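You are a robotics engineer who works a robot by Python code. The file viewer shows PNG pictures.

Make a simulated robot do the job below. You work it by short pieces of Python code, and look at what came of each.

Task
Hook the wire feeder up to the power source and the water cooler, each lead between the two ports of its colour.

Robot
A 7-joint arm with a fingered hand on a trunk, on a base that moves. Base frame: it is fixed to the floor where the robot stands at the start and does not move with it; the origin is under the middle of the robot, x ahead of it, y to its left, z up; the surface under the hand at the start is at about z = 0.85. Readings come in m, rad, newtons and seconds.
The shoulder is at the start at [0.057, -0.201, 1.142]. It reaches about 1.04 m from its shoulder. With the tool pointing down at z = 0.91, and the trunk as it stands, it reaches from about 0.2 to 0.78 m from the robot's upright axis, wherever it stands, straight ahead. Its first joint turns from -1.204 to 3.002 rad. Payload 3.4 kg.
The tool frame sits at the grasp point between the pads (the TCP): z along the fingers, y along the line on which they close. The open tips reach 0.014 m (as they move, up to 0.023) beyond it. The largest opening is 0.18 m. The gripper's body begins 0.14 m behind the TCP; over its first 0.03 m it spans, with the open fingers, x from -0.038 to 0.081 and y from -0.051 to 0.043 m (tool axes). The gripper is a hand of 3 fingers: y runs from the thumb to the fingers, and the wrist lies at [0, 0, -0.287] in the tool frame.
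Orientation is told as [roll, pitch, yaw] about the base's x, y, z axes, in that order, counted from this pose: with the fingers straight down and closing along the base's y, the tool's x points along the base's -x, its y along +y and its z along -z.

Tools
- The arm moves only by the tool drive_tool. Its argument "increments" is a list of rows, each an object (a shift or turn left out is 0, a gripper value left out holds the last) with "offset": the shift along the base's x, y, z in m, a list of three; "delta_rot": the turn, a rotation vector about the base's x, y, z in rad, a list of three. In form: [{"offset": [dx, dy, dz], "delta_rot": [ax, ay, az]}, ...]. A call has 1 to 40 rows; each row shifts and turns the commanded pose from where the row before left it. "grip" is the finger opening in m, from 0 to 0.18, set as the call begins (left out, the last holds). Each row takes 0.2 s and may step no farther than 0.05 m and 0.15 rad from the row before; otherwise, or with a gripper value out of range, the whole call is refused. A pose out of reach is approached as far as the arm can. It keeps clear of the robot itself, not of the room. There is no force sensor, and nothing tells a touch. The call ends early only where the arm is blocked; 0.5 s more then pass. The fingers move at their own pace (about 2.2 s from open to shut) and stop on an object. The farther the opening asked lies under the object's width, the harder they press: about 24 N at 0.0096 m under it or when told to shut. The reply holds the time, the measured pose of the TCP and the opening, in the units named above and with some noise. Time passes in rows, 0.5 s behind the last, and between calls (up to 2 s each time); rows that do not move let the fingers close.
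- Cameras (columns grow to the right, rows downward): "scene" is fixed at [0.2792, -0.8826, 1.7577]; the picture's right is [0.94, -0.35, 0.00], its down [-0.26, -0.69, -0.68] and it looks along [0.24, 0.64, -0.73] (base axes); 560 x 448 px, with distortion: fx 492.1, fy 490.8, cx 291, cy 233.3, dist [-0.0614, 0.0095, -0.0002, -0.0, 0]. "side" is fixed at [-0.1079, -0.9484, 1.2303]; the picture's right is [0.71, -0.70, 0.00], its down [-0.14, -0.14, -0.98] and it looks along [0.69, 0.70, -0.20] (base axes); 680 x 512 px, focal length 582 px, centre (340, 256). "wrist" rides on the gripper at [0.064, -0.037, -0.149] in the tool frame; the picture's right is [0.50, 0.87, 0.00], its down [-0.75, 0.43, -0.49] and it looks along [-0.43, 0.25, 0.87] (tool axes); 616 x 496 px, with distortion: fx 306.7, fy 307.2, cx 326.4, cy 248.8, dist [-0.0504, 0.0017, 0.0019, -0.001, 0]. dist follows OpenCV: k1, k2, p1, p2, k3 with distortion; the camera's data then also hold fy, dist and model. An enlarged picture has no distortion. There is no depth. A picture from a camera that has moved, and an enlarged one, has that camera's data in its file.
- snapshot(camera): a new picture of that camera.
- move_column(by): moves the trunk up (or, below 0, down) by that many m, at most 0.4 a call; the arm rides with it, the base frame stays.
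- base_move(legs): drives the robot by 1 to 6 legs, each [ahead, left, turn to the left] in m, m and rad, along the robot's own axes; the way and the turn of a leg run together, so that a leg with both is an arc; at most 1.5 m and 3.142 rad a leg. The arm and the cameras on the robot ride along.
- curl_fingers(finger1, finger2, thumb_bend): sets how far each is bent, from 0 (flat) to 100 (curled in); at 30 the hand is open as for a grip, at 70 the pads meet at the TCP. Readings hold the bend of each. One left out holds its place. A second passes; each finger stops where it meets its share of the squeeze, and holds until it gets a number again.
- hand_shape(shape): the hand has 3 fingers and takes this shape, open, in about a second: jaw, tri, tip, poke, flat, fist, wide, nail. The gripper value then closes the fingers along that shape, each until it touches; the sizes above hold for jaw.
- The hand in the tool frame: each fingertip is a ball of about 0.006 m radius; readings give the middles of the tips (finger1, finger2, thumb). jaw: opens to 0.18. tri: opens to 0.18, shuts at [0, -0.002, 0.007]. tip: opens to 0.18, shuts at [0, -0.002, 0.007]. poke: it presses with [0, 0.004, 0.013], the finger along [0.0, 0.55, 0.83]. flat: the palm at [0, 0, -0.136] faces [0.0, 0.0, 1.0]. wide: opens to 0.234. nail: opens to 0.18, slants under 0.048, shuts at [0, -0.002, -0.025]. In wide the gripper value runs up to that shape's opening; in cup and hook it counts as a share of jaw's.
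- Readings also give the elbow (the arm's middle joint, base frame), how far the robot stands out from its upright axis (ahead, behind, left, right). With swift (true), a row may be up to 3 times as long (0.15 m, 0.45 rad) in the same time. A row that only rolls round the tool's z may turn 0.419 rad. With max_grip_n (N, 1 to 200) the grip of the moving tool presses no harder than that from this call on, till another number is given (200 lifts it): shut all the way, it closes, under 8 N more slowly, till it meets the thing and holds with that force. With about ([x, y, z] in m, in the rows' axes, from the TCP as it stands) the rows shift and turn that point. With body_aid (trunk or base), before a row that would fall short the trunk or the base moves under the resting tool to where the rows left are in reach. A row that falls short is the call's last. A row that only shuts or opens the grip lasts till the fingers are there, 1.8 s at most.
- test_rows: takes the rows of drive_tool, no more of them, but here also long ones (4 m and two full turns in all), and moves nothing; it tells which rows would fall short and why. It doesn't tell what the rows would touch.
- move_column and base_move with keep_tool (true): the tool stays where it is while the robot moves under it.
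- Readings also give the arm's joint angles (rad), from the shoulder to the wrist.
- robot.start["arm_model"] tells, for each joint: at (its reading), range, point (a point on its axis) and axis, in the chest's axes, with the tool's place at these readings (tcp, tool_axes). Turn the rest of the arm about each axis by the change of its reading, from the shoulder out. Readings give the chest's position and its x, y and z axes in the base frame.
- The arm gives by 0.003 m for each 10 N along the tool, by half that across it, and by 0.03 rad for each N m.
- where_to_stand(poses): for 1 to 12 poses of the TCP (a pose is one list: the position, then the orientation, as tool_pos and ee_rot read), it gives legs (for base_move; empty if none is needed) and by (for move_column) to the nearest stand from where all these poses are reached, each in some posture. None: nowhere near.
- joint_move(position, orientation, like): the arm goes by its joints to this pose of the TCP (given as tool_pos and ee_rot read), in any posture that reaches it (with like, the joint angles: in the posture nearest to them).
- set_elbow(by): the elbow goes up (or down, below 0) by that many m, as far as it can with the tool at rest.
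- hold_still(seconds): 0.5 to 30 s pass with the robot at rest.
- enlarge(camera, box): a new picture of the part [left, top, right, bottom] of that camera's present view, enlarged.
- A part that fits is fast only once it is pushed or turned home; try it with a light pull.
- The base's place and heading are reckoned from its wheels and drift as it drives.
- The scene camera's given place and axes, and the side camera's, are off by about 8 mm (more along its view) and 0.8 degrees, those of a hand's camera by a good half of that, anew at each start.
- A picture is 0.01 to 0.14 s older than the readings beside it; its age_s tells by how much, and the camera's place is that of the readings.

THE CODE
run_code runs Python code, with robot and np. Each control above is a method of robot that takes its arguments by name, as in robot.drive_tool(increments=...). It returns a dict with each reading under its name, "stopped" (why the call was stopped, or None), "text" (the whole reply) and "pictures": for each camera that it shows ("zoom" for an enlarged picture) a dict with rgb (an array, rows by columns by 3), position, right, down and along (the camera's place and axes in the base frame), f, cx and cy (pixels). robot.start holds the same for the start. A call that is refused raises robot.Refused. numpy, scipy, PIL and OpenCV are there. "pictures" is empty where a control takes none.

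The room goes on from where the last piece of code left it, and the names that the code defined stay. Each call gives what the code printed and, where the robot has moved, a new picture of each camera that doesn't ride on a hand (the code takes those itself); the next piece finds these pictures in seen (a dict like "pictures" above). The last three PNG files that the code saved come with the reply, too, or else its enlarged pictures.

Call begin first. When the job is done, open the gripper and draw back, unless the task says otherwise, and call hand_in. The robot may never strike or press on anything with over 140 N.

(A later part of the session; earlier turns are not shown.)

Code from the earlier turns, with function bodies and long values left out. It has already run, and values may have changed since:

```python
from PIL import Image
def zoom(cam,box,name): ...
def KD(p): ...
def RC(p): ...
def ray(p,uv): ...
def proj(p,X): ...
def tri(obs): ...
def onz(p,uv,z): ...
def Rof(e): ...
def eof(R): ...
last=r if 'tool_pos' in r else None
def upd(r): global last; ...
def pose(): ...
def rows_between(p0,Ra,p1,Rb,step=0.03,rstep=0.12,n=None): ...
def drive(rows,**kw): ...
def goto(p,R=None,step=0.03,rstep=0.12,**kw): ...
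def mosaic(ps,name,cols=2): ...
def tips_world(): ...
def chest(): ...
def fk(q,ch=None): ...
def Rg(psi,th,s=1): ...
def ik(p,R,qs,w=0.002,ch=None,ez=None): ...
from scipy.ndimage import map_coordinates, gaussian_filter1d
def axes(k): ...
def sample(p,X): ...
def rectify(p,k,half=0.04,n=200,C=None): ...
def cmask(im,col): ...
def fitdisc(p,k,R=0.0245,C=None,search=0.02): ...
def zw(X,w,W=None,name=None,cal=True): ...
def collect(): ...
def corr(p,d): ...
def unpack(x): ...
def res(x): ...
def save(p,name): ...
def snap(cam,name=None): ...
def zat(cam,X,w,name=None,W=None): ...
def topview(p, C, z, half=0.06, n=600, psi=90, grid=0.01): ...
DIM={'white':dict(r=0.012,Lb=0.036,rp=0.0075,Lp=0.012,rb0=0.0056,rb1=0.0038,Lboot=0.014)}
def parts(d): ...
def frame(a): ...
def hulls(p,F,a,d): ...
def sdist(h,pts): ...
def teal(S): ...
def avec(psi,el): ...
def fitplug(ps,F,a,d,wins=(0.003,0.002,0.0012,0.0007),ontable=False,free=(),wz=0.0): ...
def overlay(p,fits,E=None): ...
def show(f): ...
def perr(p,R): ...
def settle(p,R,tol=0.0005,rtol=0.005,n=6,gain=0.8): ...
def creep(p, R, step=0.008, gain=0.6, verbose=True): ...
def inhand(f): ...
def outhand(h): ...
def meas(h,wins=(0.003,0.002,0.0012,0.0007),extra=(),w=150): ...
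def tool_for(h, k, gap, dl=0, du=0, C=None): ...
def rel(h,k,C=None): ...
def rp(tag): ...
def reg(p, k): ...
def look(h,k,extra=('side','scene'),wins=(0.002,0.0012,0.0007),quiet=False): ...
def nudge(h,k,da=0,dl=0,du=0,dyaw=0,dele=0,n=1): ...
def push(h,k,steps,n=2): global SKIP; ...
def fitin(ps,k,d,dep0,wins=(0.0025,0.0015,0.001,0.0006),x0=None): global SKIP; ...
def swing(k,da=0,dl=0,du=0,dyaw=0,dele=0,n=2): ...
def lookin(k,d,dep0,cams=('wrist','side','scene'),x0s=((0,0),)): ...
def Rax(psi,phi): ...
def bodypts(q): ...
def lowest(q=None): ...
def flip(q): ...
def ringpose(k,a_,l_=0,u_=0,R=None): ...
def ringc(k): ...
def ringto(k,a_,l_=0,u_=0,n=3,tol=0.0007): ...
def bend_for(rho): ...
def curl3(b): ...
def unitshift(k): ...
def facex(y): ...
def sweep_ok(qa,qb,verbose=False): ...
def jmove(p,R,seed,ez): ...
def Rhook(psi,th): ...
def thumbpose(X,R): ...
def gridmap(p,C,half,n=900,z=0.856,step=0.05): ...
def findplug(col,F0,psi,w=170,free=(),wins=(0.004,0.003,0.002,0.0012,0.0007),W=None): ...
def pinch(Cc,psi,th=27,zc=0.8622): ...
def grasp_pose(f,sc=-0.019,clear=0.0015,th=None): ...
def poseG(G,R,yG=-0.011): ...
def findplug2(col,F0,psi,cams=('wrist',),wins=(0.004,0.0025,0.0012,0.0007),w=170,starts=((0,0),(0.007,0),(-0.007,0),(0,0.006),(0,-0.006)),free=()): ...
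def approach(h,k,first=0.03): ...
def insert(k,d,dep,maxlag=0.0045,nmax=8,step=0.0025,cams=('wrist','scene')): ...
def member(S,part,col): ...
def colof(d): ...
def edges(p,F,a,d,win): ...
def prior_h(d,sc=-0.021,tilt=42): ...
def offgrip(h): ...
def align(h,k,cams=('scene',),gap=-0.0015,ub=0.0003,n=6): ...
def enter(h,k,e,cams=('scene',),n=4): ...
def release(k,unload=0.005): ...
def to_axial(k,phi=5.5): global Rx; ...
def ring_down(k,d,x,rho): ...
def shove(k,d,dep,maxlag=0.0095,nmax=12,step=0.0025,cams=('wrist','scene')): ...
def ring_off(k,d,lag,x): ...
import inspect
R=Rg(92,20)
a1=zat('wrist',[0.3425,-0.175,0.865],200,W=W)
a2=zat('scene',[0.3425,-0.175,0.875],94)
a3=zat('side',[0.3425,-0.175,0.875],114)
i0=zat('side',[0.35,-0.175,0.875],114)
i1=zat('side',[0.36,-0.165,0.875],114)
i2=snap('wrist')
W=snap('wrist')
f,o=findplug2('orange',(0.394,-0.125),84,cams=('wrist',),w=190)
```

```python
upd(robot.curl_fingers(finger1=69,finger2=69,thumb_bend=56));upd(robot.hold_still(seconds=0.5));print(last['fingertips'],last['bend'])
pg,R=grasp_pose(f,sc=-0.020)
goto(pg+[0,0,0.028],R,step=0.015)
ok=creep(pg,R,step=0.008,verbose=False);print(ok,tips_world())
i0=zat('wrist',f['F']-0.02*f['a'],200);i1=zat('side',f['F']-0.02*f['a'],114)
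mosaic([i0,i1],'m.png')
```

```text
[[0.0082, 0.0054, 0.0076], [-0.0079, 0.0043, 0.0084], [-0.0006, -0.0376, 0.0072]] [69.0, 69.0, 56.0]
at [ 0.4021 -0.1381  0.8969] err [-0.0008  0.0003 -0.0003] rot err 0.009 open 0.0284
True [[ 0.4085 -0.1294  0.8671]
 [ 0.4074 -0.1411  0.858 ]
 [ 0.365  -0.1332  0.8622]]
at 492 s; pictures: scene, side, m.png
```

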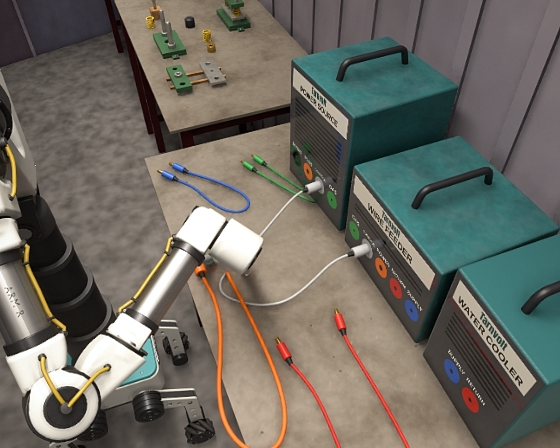

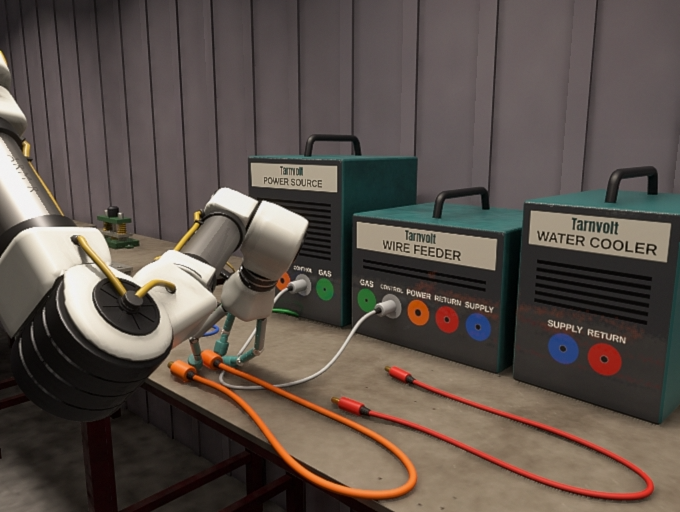

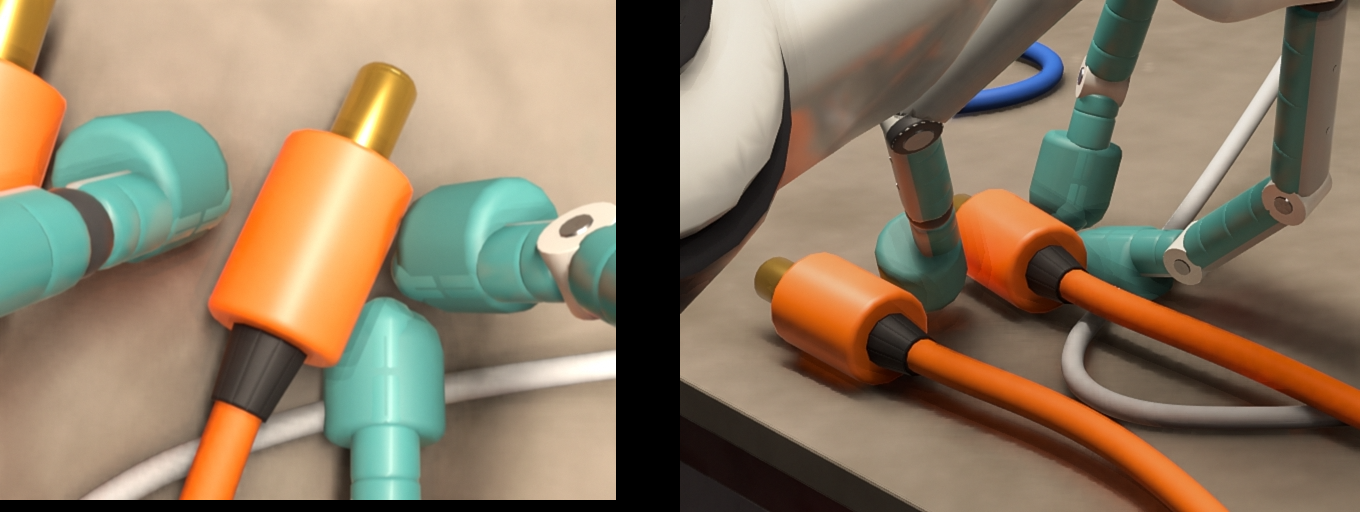

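```python
settle(pg,R,tol=0.0008,n=2);print(tips_world())
def closeon(f,R,lift=0.03,tb=70):
    upd(robot.curl_fingers(thumb_bend=tb));upd(robot.hold_still(seconds=0.5));print(last['fingertips'],last['bend'])
    h=inhand(f);ft=np.array(last['fingertips']);h['F'][1]=(ft[:2,1].mean()+ft[2,1])/2
    p,_=pose();goto(p+[0,0,lift],R,step=0.008)
    h,f2,o=meas(h,w=170);print('offgrip',offgrip(h),last['fingertips'])
    return h,o
h,o=closeon(f,R)
mosaic(o+[zat('side',outhand(h)[0],114)],'m.png')
```

```text
settled 1 err mm [0.9 0.6 0.1] rot [-0.004  0.008  0.001]
[[ 0.4083 -0.1283  0.8683]
 [ 0.4059 -0.1403  0.8591]
 [ 0.3649 -0.132   0.8628]]
[[0.0085, 0.0063, 0.0066], [-0.0077, 0.0065, 0.0067], [-0.0001, -0.027, 0.0119]] [68.0, 68.0, 65.0]
at [ 0.4021 -0.138   0.8982] err [ 0.0002 -0.0001 -0.0017] rot err 0.006 open 0.0197
plug F [ 0.3947 -0.1144  0.8921] psi 79.4 el 4.5 n [202] med 0.09 | in hand [14.3 -9.3 19. ] tilt 33.5 skew 6.0
offgrip (np.float64(-17.6), np.float64(-1.1)) [[0.0064, 0.0053, 0.0075], [-0.0086, 0.0047, 0.0074], [-0.0001, -0.027, 0.0119]]
at 497 s; pictures: scene, side, m.png
```

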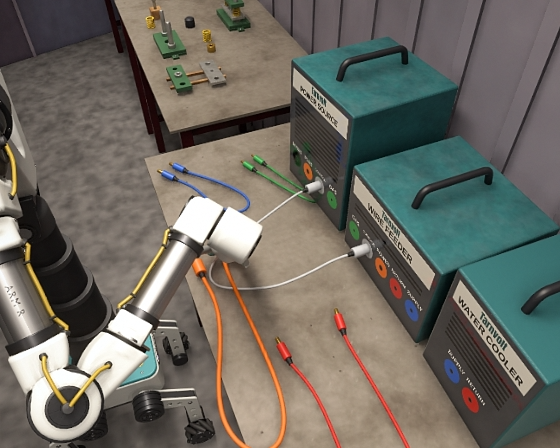

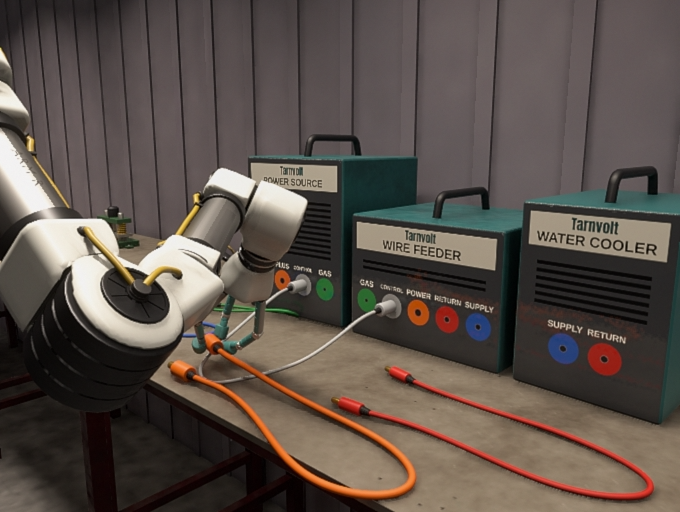

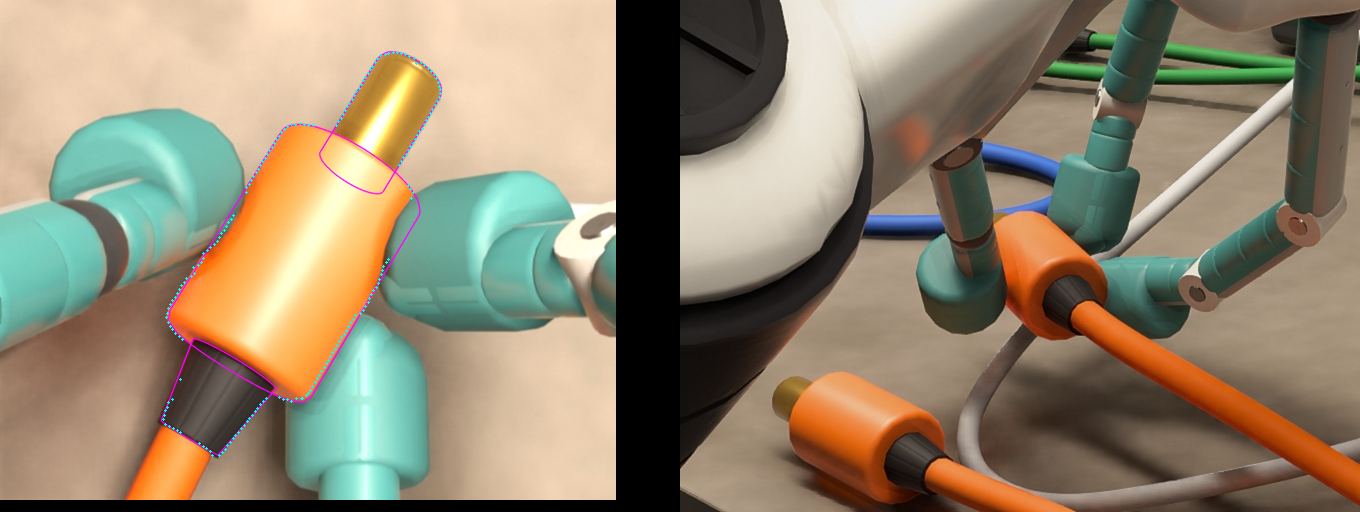

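```python
W=snap('wrist');mosaic([W,zat('side',[0.42,-0.14,0.88],228),zat('scene',[0.42,-0.16,0.88],188)],'m.png')
```

```text
at 497 s; pictures: m.png
```

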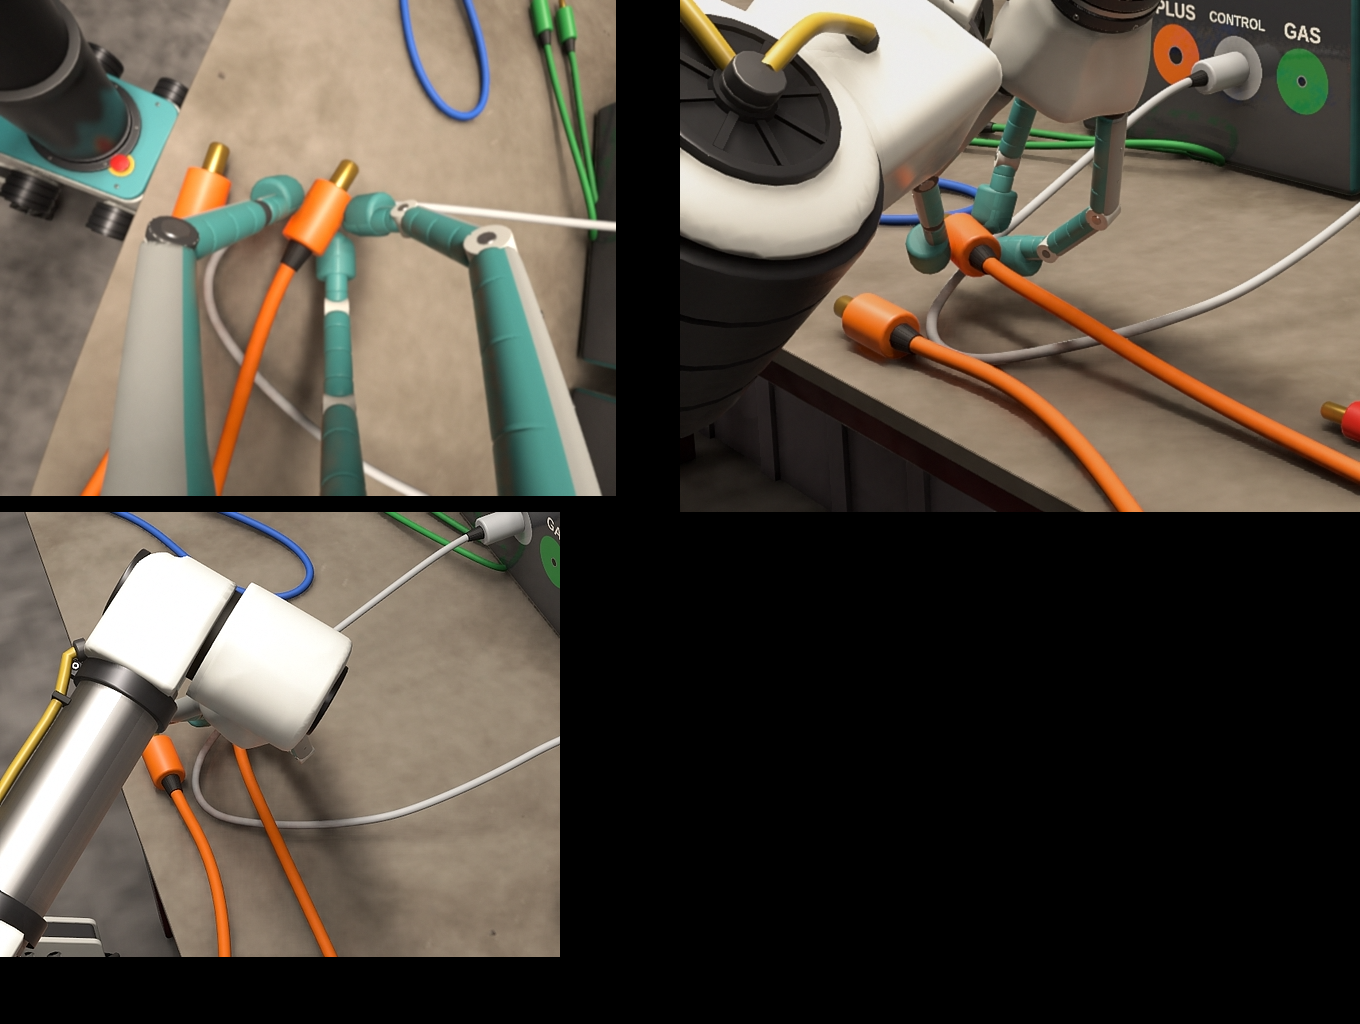

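```python
goto([0.42,-0.135,0.96],Rg(80,38),step=0.012)
goto([0.53,-0.15,0.97],Rg(55,38),step=0.012,rstep=0.06)
h,f2,o=meas(h,w=170);print(offgrip(h),last['joint angles'],last['elbow'])
```

```text
at [ 0.4199 -0.1365  0.9617] err [-0.0001 -0.0015  0.0017] rot err 0.001 open 0.0197
at [ 0.5302 -0.1483  0.9693] err [ 0.0002  0.0017 -0.0007] rot err 0.001 open 0.0196
plug F [ 0.5358 -0.1241  0.9626] psi 50.0 el 9.7 n [227] med 0.08 | in hand [14.  -9.3 19.5] tilt 28.2 skew 4.9
(np.float64(-18.1), np.float64(-2.8)) [0.281, 0.742, -0.363, 2.241, 1.025, -1.396, 1.405] [0.1304, -0.4562, 1.0582]
at 501 s; pictures: scene, side, 1141_zoom.png
```

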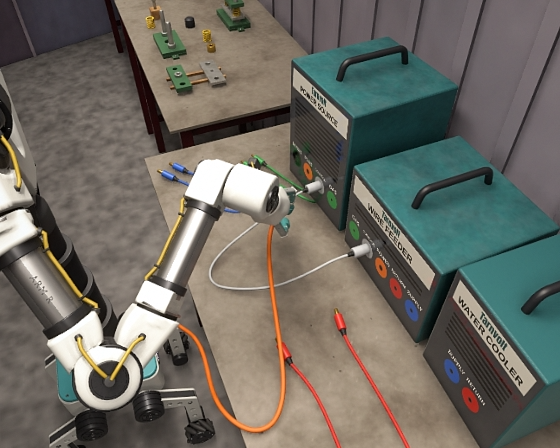

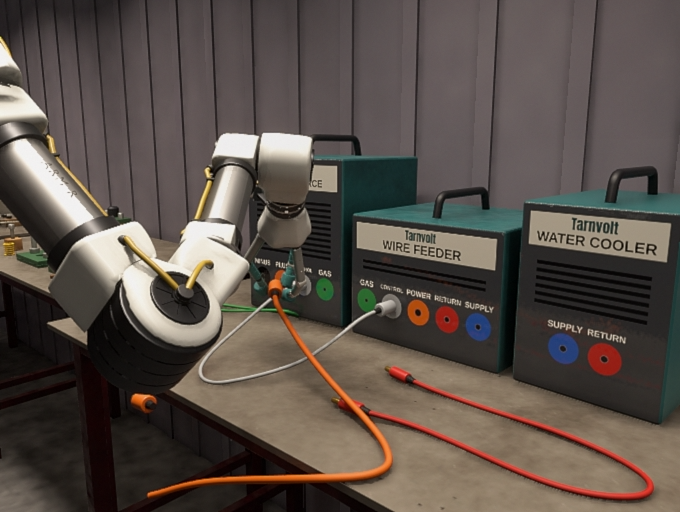

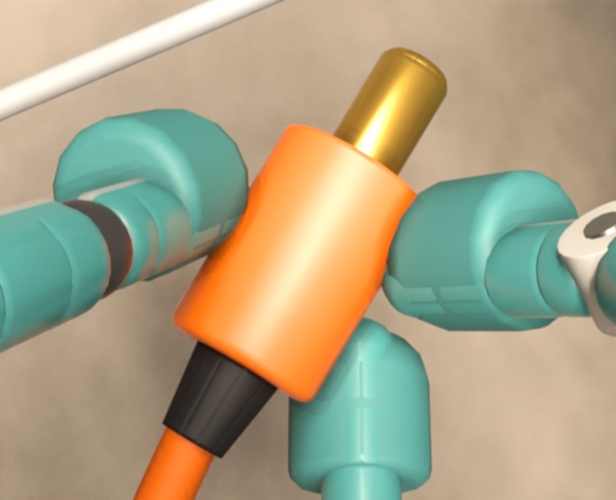

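```python
upd(robot.hold_still(seconds=3))
h,f2,o=meas(h,w=170);print(offgrip(h),last['fingertips'])
W=snap('wrist');mosaic([W]+o,'m.png')
```

```text
plug F [ 0.5333 -0.122   0.9667] psi 49.3 el 3.0 n [100] med 0.10 | in hand [ 16.8 -12.6  15.9] tilt 34.9 skew 5.5
(np.float64(-12.7), np.float64(-0.2)) [[0.0109, 0.0038, 0.0094], [-0.0005, 0.0031, 0.0057], [-0.0002, -0.0303, 0.0132]]
at 507 s; pictures: scene, side, m.png
```

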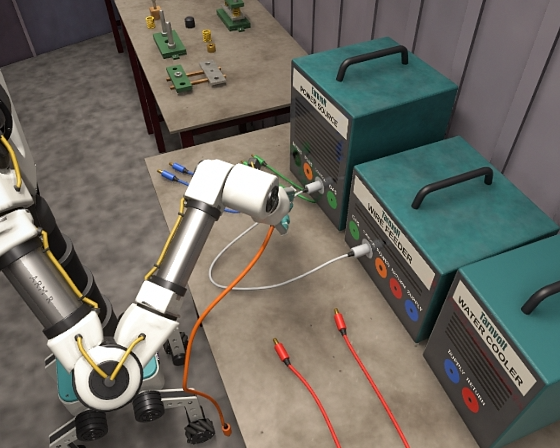

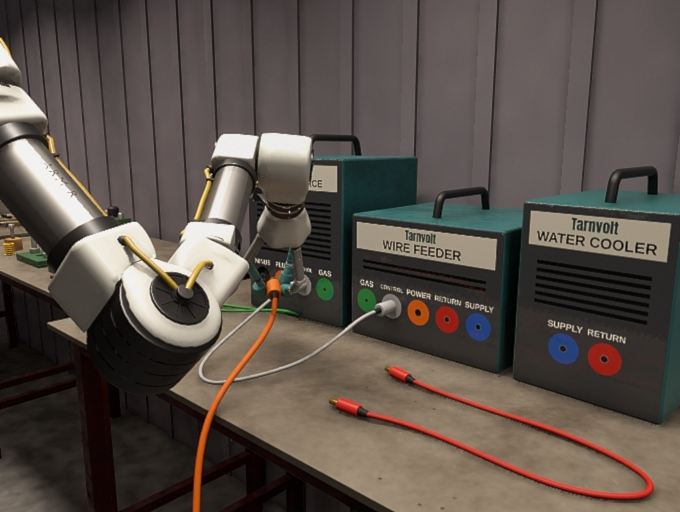

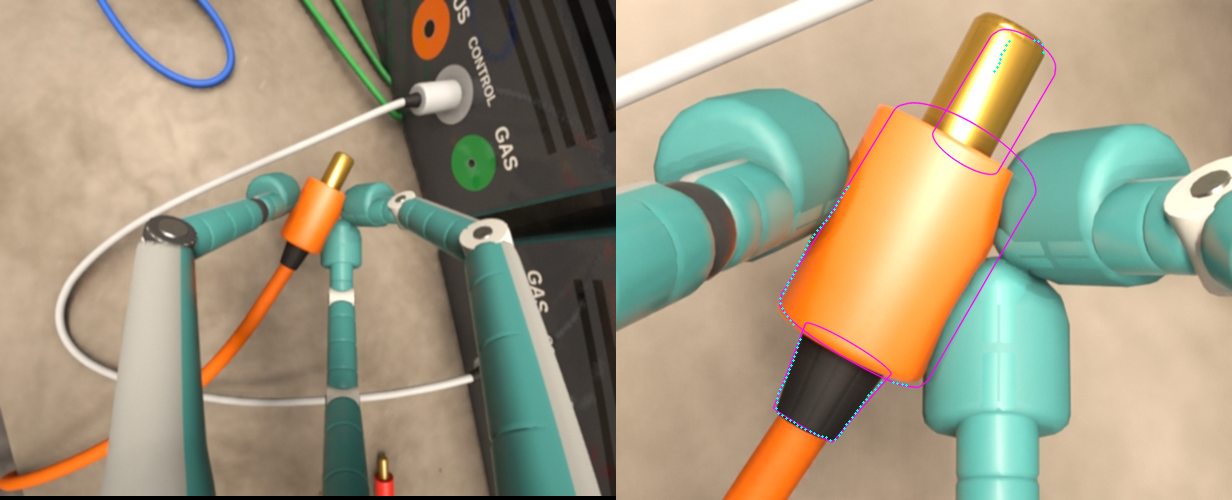

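```python
best=None
for tl in (10,20):
    hh=prior_h(DIM['orange'],sc=-0.018,tilt=tl)
    h2,f2,o=meas(hh,w=170,extra=('side',),wins=(0.004,0.003,0.002,0.0012,0.0007))
    if best is None or sum(f2['n'])>best[0]: best=(sum(f2['n']),h2,o)
h=best[1];print(offgrip(h),last['fingertips'],last['bend'])
mosaic(best[2]+[zat('scene',outhand(h)[0],94),zat('scene',[0.3,-0.3,0.5],250)],'m.png')
```

```text
plug F [ 0.5307 -0.1211  0.9681] psi 54.9 el 18.0 n [198, 173] med 0.12 | in hand [ 17.2 -15.1  14.3] tilt 20.0 skew -0.0
plug F [ 0.5307 -0.1212  0.9681] psi 54.9 el 18.0 n [203, 175] med 0.09 | in hand [ 17.1 -15.2  14.2] tilt 20.0 skew -0.1
(np.float64(-13.5), np.float64(-2.2)) [[0.0109, 0.0038, 0.0094], [-0.0005, 0.0031, 0.0057], [-0.0002, -0.0303, 0.0132]] [68.0, 71.0, 65.0]
at 513 s; pictures: m.png
```

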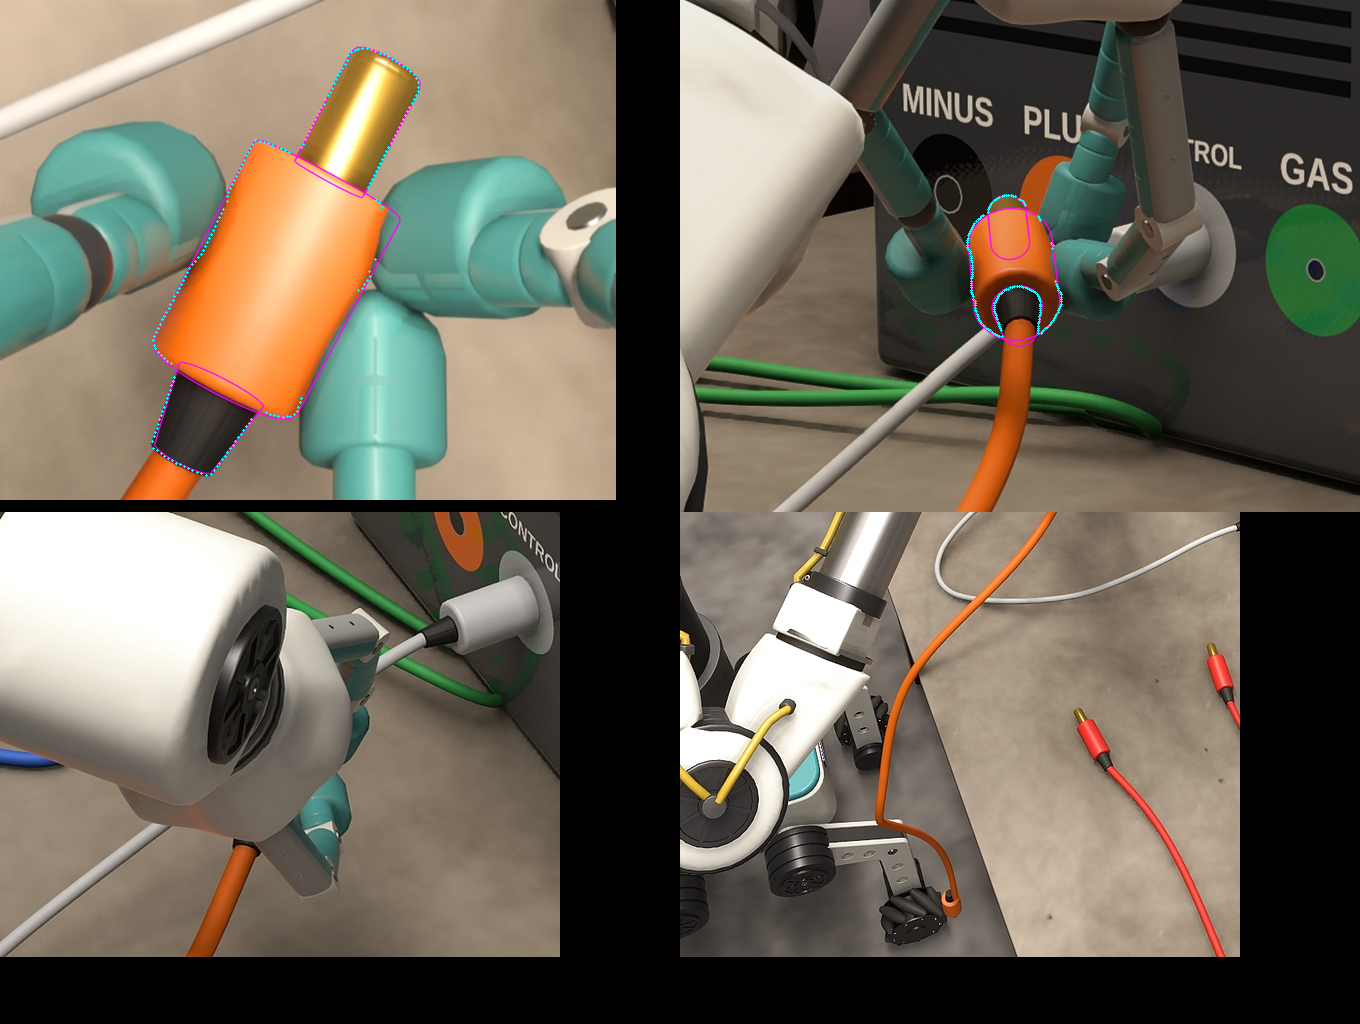

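```python
def plan(wps,q0=None,ez=None):
    q=np.array(last['joint angles'] if q0 is None else q0)
    for p,psi,th in wps:
        q,e,_=ik(np.array(p),Rg(psi,th),q,ez=ez);b=bodypts(q);print(p,psi,th,q.round(2),'%.4f'%e,'elbow',b['elbow'].round(2),'wrist',b['wrist'].round(2))
def rows_wps(wps,step=0.05,rstep=0.15):
    p0,Ra=pose();rows=[]
    for p,psi,th in wps:
        rows+=rows_between(p0,Ra,np.array(p),Rg(psi,th),step,rstep);p0,Ra=np.array(p),Rg(psi,th)
    return rows
wps=[([0.48,-0.19,1.08],55,65),([0.40,-0.26,1.17],58,88),([0.34,-0.31,1.27],60,100),([0.31,-0.35,1.5],60,103),([0.30,-0.36,1.76],60,103),([0.5,-0.2,1.76],60,103),([0.5,-0.2,1.5],60,100)]
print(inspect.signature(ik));print([ (j['range']) for j in robot.start['arm_model']['joints']] if 'joints' in robot.start['arm_model'] else robot.start['arm_model'])
plan(wps,ez=1.12)
print(robot.test_rows(increments=rows_wps(wps,0.1,0.3))['text'])
```

```text
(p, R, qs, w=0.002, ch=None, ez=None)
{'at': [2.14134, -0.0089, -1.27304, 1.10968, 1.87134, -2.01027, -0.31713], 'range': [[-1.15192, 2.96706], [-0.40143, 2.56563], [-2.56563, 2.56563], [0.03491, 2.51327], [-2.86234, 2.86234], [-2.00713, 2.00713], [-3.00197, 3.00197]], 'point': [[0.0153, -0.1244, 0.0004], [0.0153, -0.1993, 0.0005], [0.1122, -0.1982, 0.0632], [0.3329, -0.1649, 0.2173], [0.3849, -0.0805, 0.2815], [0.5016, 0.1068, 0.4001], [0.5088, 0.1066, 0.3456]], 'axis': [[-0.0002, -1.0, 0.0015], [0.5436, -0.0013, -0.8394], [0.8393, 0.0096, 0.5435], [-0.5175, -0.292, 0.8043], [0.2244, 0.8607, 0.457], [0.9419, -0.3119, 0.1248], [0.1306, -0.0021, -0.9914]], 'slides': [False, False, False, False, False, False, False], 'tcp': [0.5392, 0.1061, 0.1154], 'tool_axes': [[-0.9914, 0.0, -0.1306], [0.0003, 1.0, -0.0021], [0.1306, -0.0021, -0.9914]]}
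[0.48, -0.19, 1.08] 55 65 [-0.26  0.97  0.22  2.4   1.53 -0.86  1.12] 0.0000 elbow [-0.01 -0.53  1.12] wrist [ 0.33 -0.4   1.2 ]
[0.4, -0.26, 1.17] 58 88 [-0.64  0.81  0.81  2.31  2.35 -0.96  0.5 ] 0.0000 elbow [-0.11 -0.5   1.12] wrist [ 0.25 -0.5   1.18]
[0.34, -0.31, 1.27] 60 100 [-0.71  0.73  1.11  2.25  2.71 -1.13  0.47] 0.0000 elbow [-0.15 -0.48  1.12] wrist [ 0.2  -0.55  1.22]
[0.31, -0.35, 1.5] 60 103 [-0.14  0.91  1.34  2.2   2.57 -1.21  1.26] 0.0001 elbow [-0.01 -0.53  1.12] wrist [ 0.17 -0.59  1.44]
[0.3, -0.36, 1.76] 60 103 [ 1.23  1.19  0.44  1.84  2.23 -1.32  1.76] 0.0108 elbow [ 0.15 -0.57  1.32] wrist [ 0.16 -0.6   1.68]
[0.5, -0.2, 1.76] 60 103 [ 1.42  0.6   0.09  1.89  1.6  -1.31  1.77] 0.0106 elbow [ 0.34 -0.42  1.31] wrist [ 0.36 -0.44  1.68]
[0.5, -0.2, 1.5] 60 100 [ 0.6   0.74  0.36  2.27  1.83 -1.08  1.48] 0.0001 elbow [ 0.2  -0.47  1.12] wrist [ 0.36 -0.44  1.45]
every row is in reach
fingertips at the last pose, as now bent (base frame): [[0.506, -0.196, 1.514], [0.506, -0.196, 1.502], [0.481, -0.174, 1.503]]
at 515 s; pictures: scene, side
```

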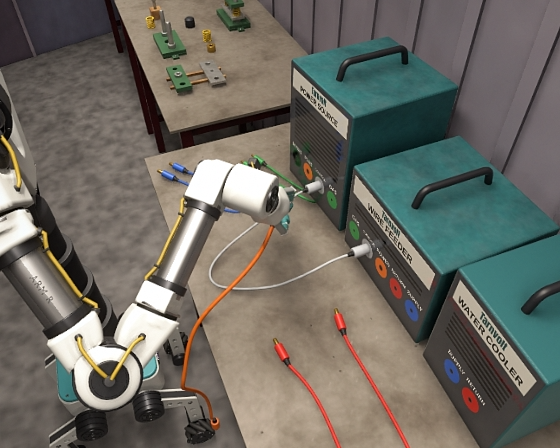

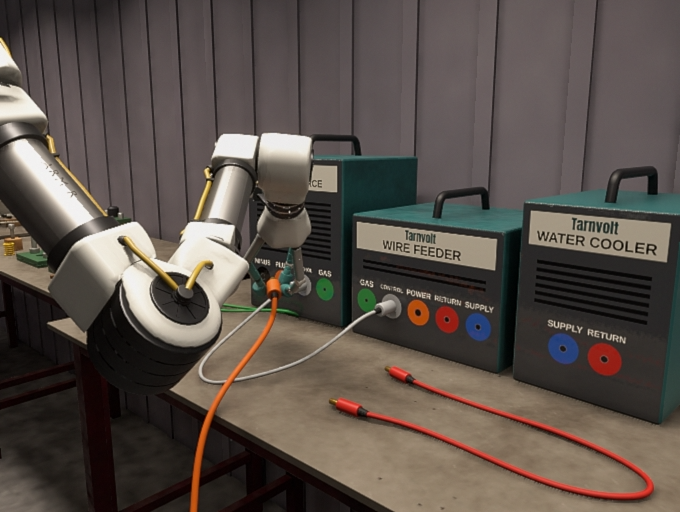

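```python
ims=[]
for p,psi,th in [([0.505,-0.17,1.03],54,55),([0.47,-0.20,1.10],52,74),([0.41,-0.25,1.18],48,92)]:
    goto(p,Rg(psi,th),step=0.01,rstep=0.04)
    h,f2,o=meas(h,w=170);print(offgrip(h),last['fingertips'],last['joint angles']);ims+=o
    if offgrip(h)[0]>-10 or abs(offgrip(h)[1])>5: break
mosaic(ims+[snap('wrist')],'m.png')
```

```text
at [ 0.5047 -0.1689  1.0312] err [-0.0003  0.0011  0.0012] rot err 0.002 open 0.0197
plug F [ 0.5052 -0.1455  1.0367] psi 51.9 el 36.4 n [205] med 0.08 | in hand [ 15.6 -13.3  12.6] tilt 18.5 skew 1.7
(np.float64(-11.3), np.float64(-2.5)) [[0.0109, 0.0035, 0.0072], [-0.0005, 0.0031, 0.0057], [-0.0002, -0.0303, 0.0132]] [-0.024, 0.798, -0.012, 2.374, 1.22, -1.147, 1.269]
at [ 0.469  -0.2004  1.1   ] err [-0.001  -0.0004  0.    ] rot err 0.004 open 0.0194
plug F [ 0.4655 -0.1806  1.109 ] psi 49.7 el 55.8 n [209] med 0.14 | in hand [ 12.3 -15.   10.5] tilt 18.2 skew 1.1
(np.float64(-7.3), np.float64(-1.5)) [[0.0114, 0.0019, 0.0076], [-0.0005, 0.0031, 0.0057], [-0.0002, -0.0303, 0.0132]] [-0.312, 0.674, 0.393, 2.445, 1.562, -0.998, 1.002]
at 525 s; pictures: scene, side, m.png
```

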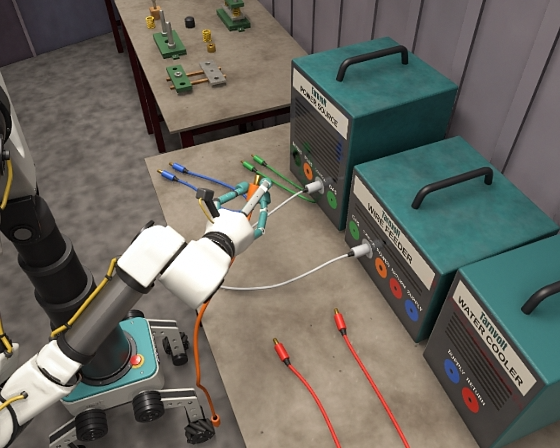

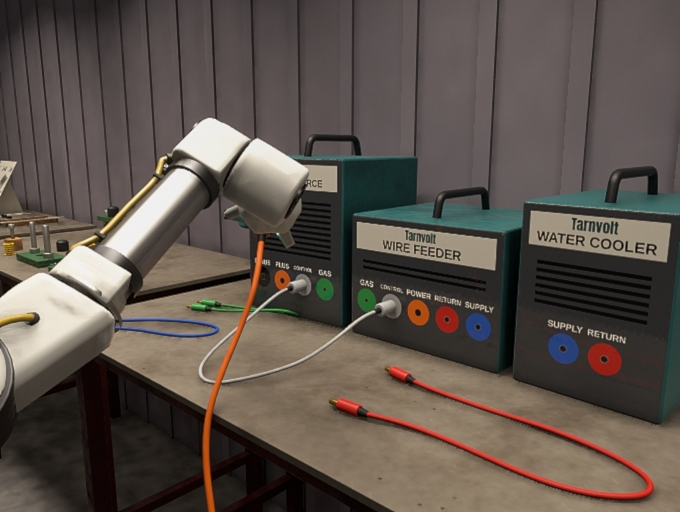

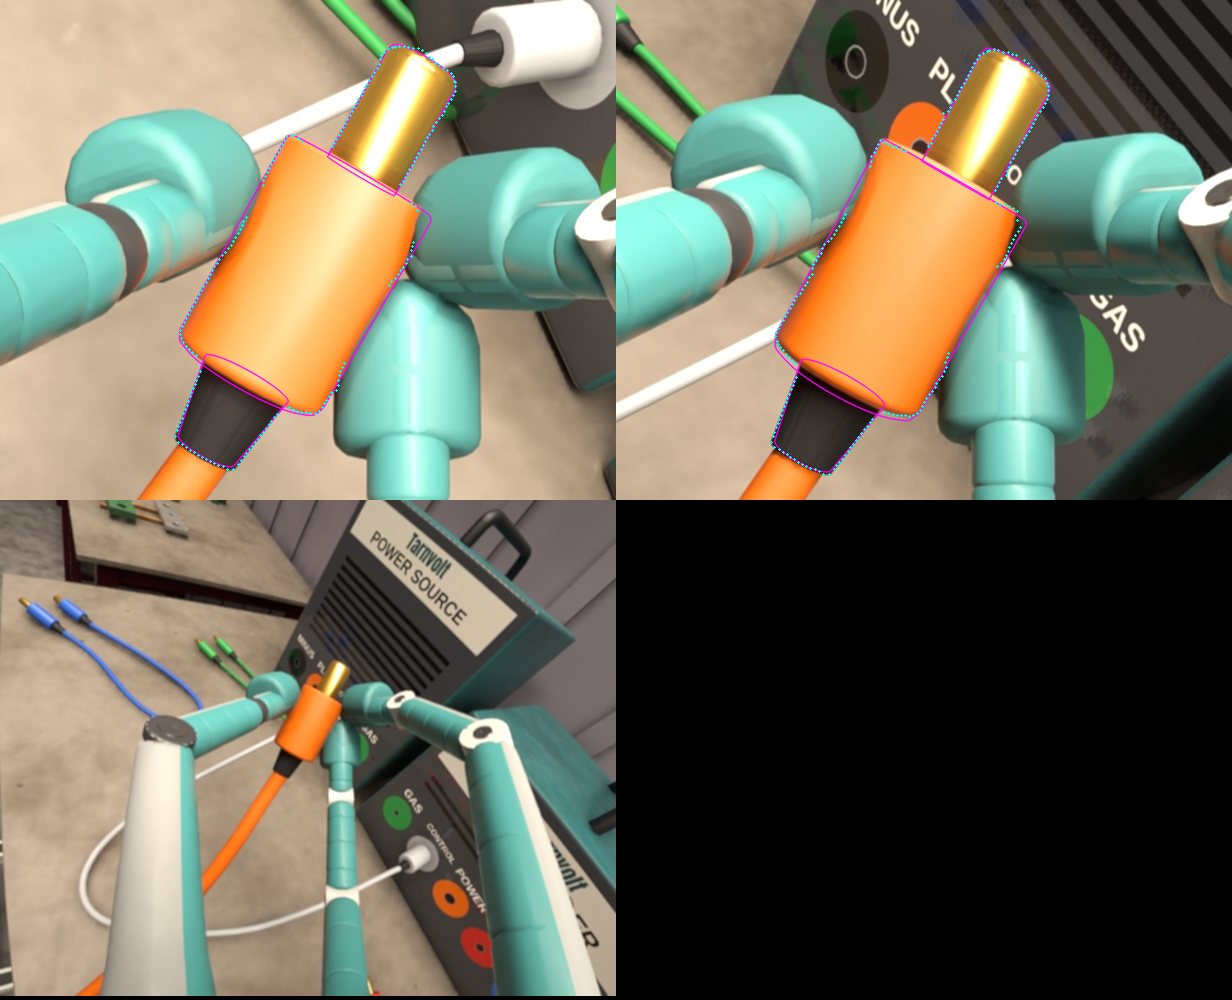

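```python
rows=rows_wps([([0.528,-0.178,1.02],40,56),([0.558,-0.166,0.94],28,42),([0.568,-0.162,0.895],25,38)],step=0.025,rstep=0.11);print(len(rows))
drive(rows)
h,f2,o=meas(h,w=170,wins=(0.004,0.003,0.002,0.0012,0.0007));print(offgrip(h),last['fingertips'],last['bend'],tips_world(),lowest())
mosaic(o+[snap('wrist'),zat('side',[0.45,-0.2,0.87],250),zat('side',outhand(h)[0],114)],'m.png')
```

```text
11
plug F [ 0.5785 -0.1412  0.8902] psi 24.7 el 8.9 n [209] med 0.06 | in hand [ 10.7 -14.4  14.7] tilt 29.0 skew 0.4
(np.float64(-7.5), np.float64(-4.9)) [[0.012, 0.0021, 0.0086], [0.0008, 0.0028, 0.0048], [-0.0002, -0.0303, 0.0132]] [67.0, 72.0, 65.0] [[ 0.583  -0.1573  0.8959]
 [ 0.5731 -0.1626  0.892 ]
 [ 0.5631 -0.1308  0.8847]] {'elbow': 0.039, 'wrist': 0.203, 'fore': 0.21}
at 531 s; pictures: scene, side, m.png
```

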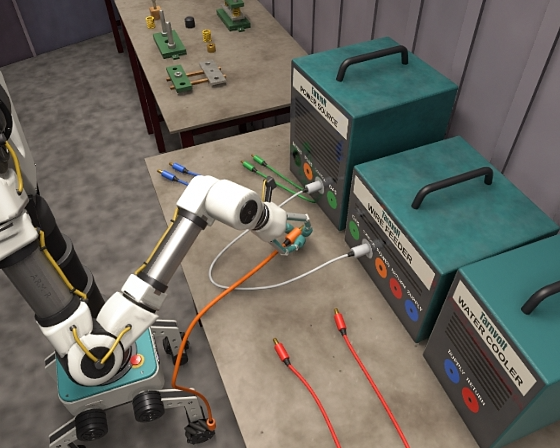

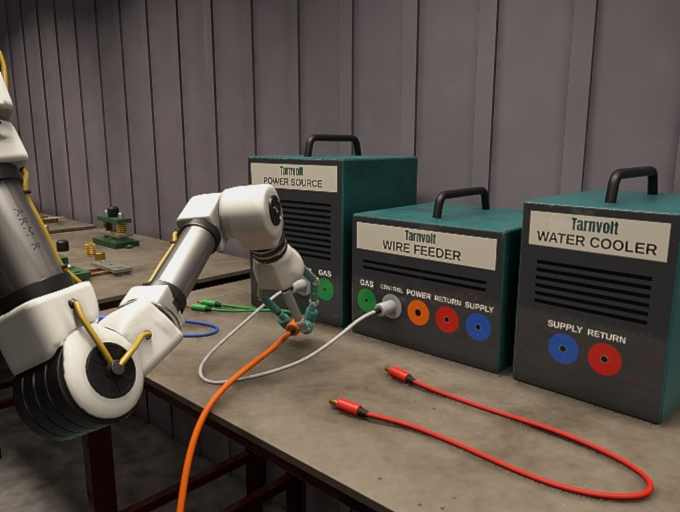

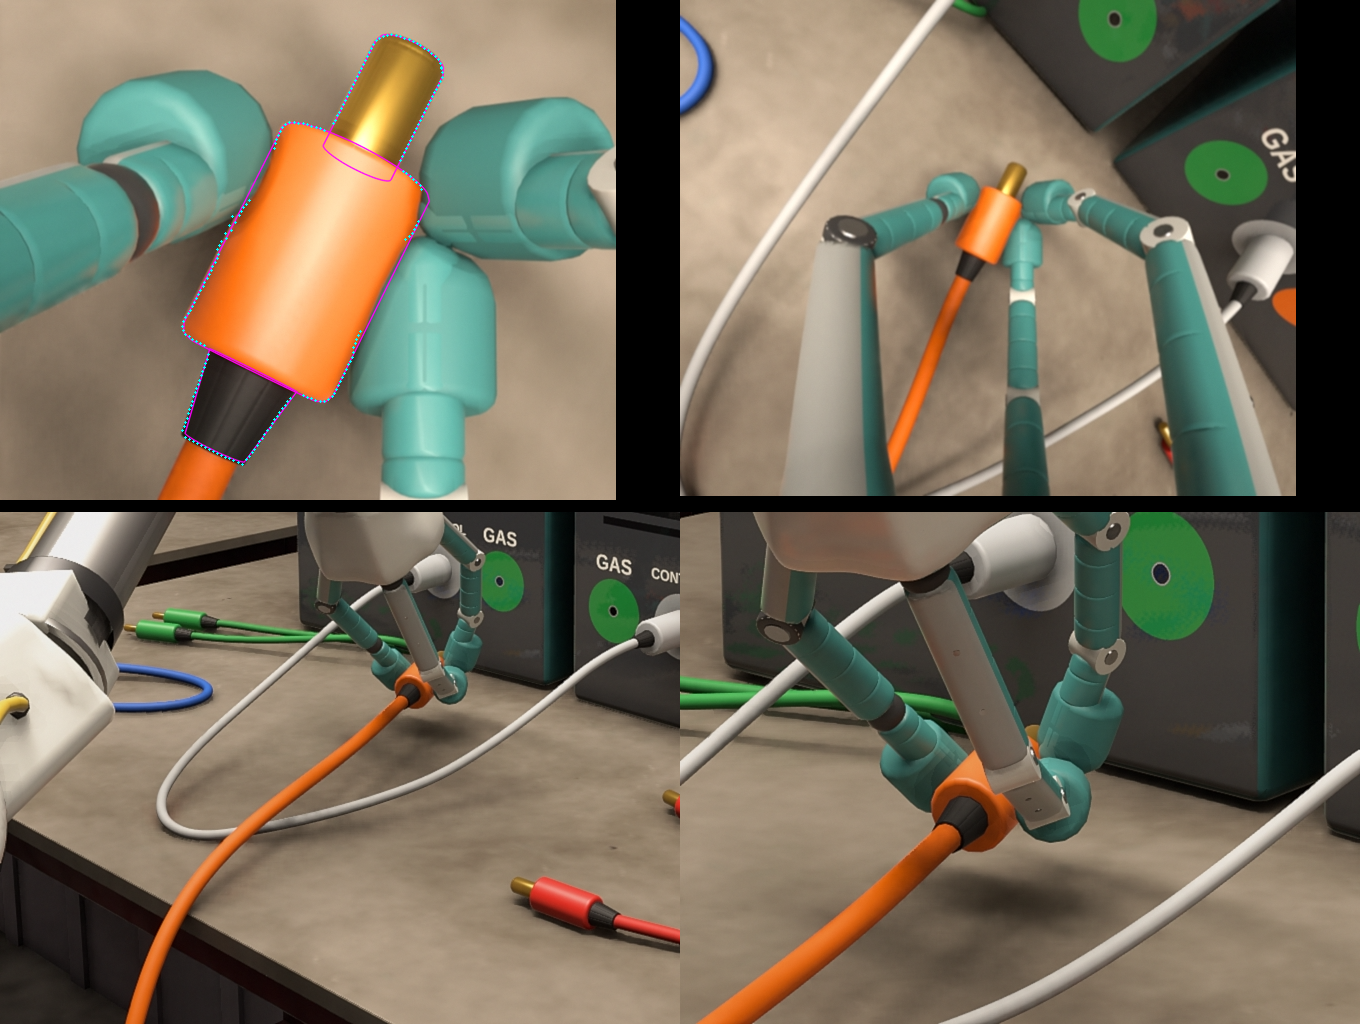

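```python
from scipy.ndimage import distance_transform_edt
def cmask(p,col): return member(p['rgb'].astype(float),'body',col)
def ray(p,uv):
    X=onz(p,uv,0.5) if False else None
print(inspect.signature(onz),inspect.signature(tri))
ps=[zat('scene',[0.36,-0.27,0.85],200),zat('side',[0.36,-0.27,0.82],300)]
sd=[distance_transform_edt(cmask(p,'orange'))-distance_transform_edt(~cmask(p,'orange')) for p in ps]
def sc3(X):
    s=[]
    for p,D in zip(ps,sd):
        uv=proj(p,X);s.append(map_coordinates(D,[uv[:,1]-.5,uv[:,0]-.5],order=1,cval=-99))
    return np.minimum(*s)+0.3*(s[0]+s[1])
for xx in np.arange(0.50,0.22,-0.02):
    Y,Z=np.meshgrid(np.arange(-0.4,-0.1,0.001),np.arange(0.65,0.92,0.001));X=np.c_[np.full(Y.size,xx),Y.ravel(),Z.ravel()]
    s=sc3(X);i=s.argmax();print(X[i].round(3),round(s[i],1))
h,f2,o=meas(h,w=170);print(offgrip(h))
mosaic(ps,'m.png')
```

```text
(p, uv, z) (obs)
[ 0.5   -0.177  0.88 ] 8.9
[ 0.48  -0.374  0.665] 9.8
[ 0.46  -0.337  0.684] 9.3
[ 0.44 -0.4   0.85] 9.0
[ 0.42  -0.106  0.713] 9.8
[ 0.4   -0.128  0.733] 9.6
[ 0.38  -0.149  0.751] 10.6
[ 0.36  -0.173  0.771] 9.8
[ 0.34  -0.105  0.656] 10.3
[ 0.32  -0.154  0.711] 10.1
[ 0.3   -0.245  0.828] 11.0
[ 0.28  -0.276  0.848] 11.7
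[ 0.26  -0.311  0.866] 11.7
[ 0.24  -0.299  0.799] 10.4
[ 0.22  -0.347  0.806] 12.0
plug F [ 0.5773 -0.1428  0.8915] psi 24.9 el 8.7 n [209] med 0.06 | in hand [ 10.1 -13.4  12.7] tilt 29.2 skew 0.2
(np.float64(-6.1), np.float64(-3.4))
at 532 s; pictures: m.png
```

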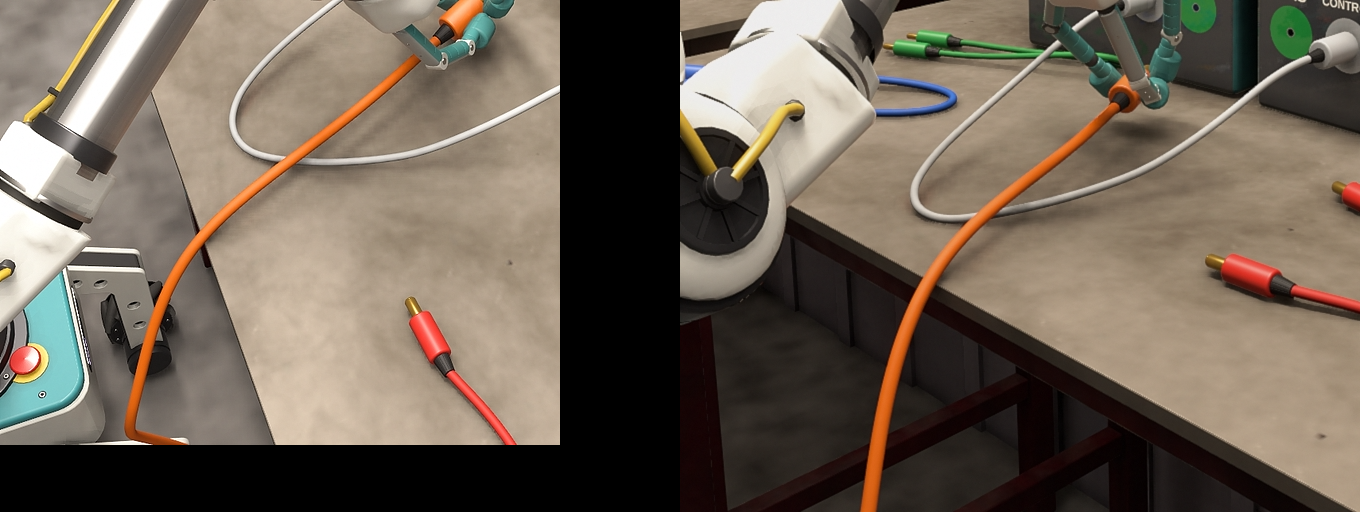

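```python
psi=20;R=Rg(psi,38);a=avec(np.radians(psi),0);lft=np.array([-a[1],a[0],0])
rows=rows_wps([([0.634,-0.153,0.884],psi,38)],step=0.025,rstep=0.1)
rows+=[{'offset':(np.array([0,0,-0.005])-0.0015*a).tolist()}]*3
drive(rows);tw=tips_world();print(tw,last['fingertips'])
dz=np.clip(0.8640-tw[:2,2].mean(),-0.003,0.003)
upd(robot.curl_fingers(finger1=69,finger2=69,thumb_bend=56));ft1=last['fingertips']
drive([{'offset':(-0.017*a-0.002*lft+[0,0,dz]).tolist()}]);ft2=last['fingertips']
upd(robot.curl_fingers(thumb_bend=70));print(ft1,ft2,last['fingertips'],last['bend'],tips_world())
h=prior_h(DIM['orange'],sc=-0.023,tilt=38)
h,f2,o=meas(h,w=170,wins=(0.005,0.004,0.003,0.002,0.0012,0.0007));print(offgrip(h))
mosaic(o+[snap('wrist'),zat('side',[0.45,-0.2,0.87],250),zat('side',outhand(h)[0],114)],'m.png')
```

```text
[[ 0.6373 -0.1669  0.8686]
 [ 0.6281 -0.1654  0.8593]
 [ 0.6284 -0.1324  0.8642]] [[0.0004, 0.0123, 0.0055], [-0.0118, 0.0077, 0.0078], [0.0005, -0.0231, 0.0111]]
[[0.007, 0.0048, 0.0068], [-0.0069, 0.0046, 0.0072], [0.0003, -0.0392, 0.0082]] [[0.007, 0.0048, 0.0068], [-0.0069, 0.0046, 0.0072], [0.0003, -0.0392, 0.0082]] [[0.007, 0.0048, 0.0068], [-0.0069, 0.0046, 0.0072], [0.0006, -0.0073, 0.0073]] [69.0, 69.0, 70.0] [[ 0.6269 -0.1665  0.8676]
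 [ 0.6167 -0.17    0.8588]
 [ 0.6182 -0.1567  0.8633]]
plug F [ 0.6284 -0.1515  0.8815] psi 20.6 el -30.5 n [10] med 0.04 | in hand [20.7 -8.8 -0.1] tilt 68.2 skew -0.4
(np.float64(-1.1), np.float64(21.8))
at 537 s; pictures: scene, side, m.png
```

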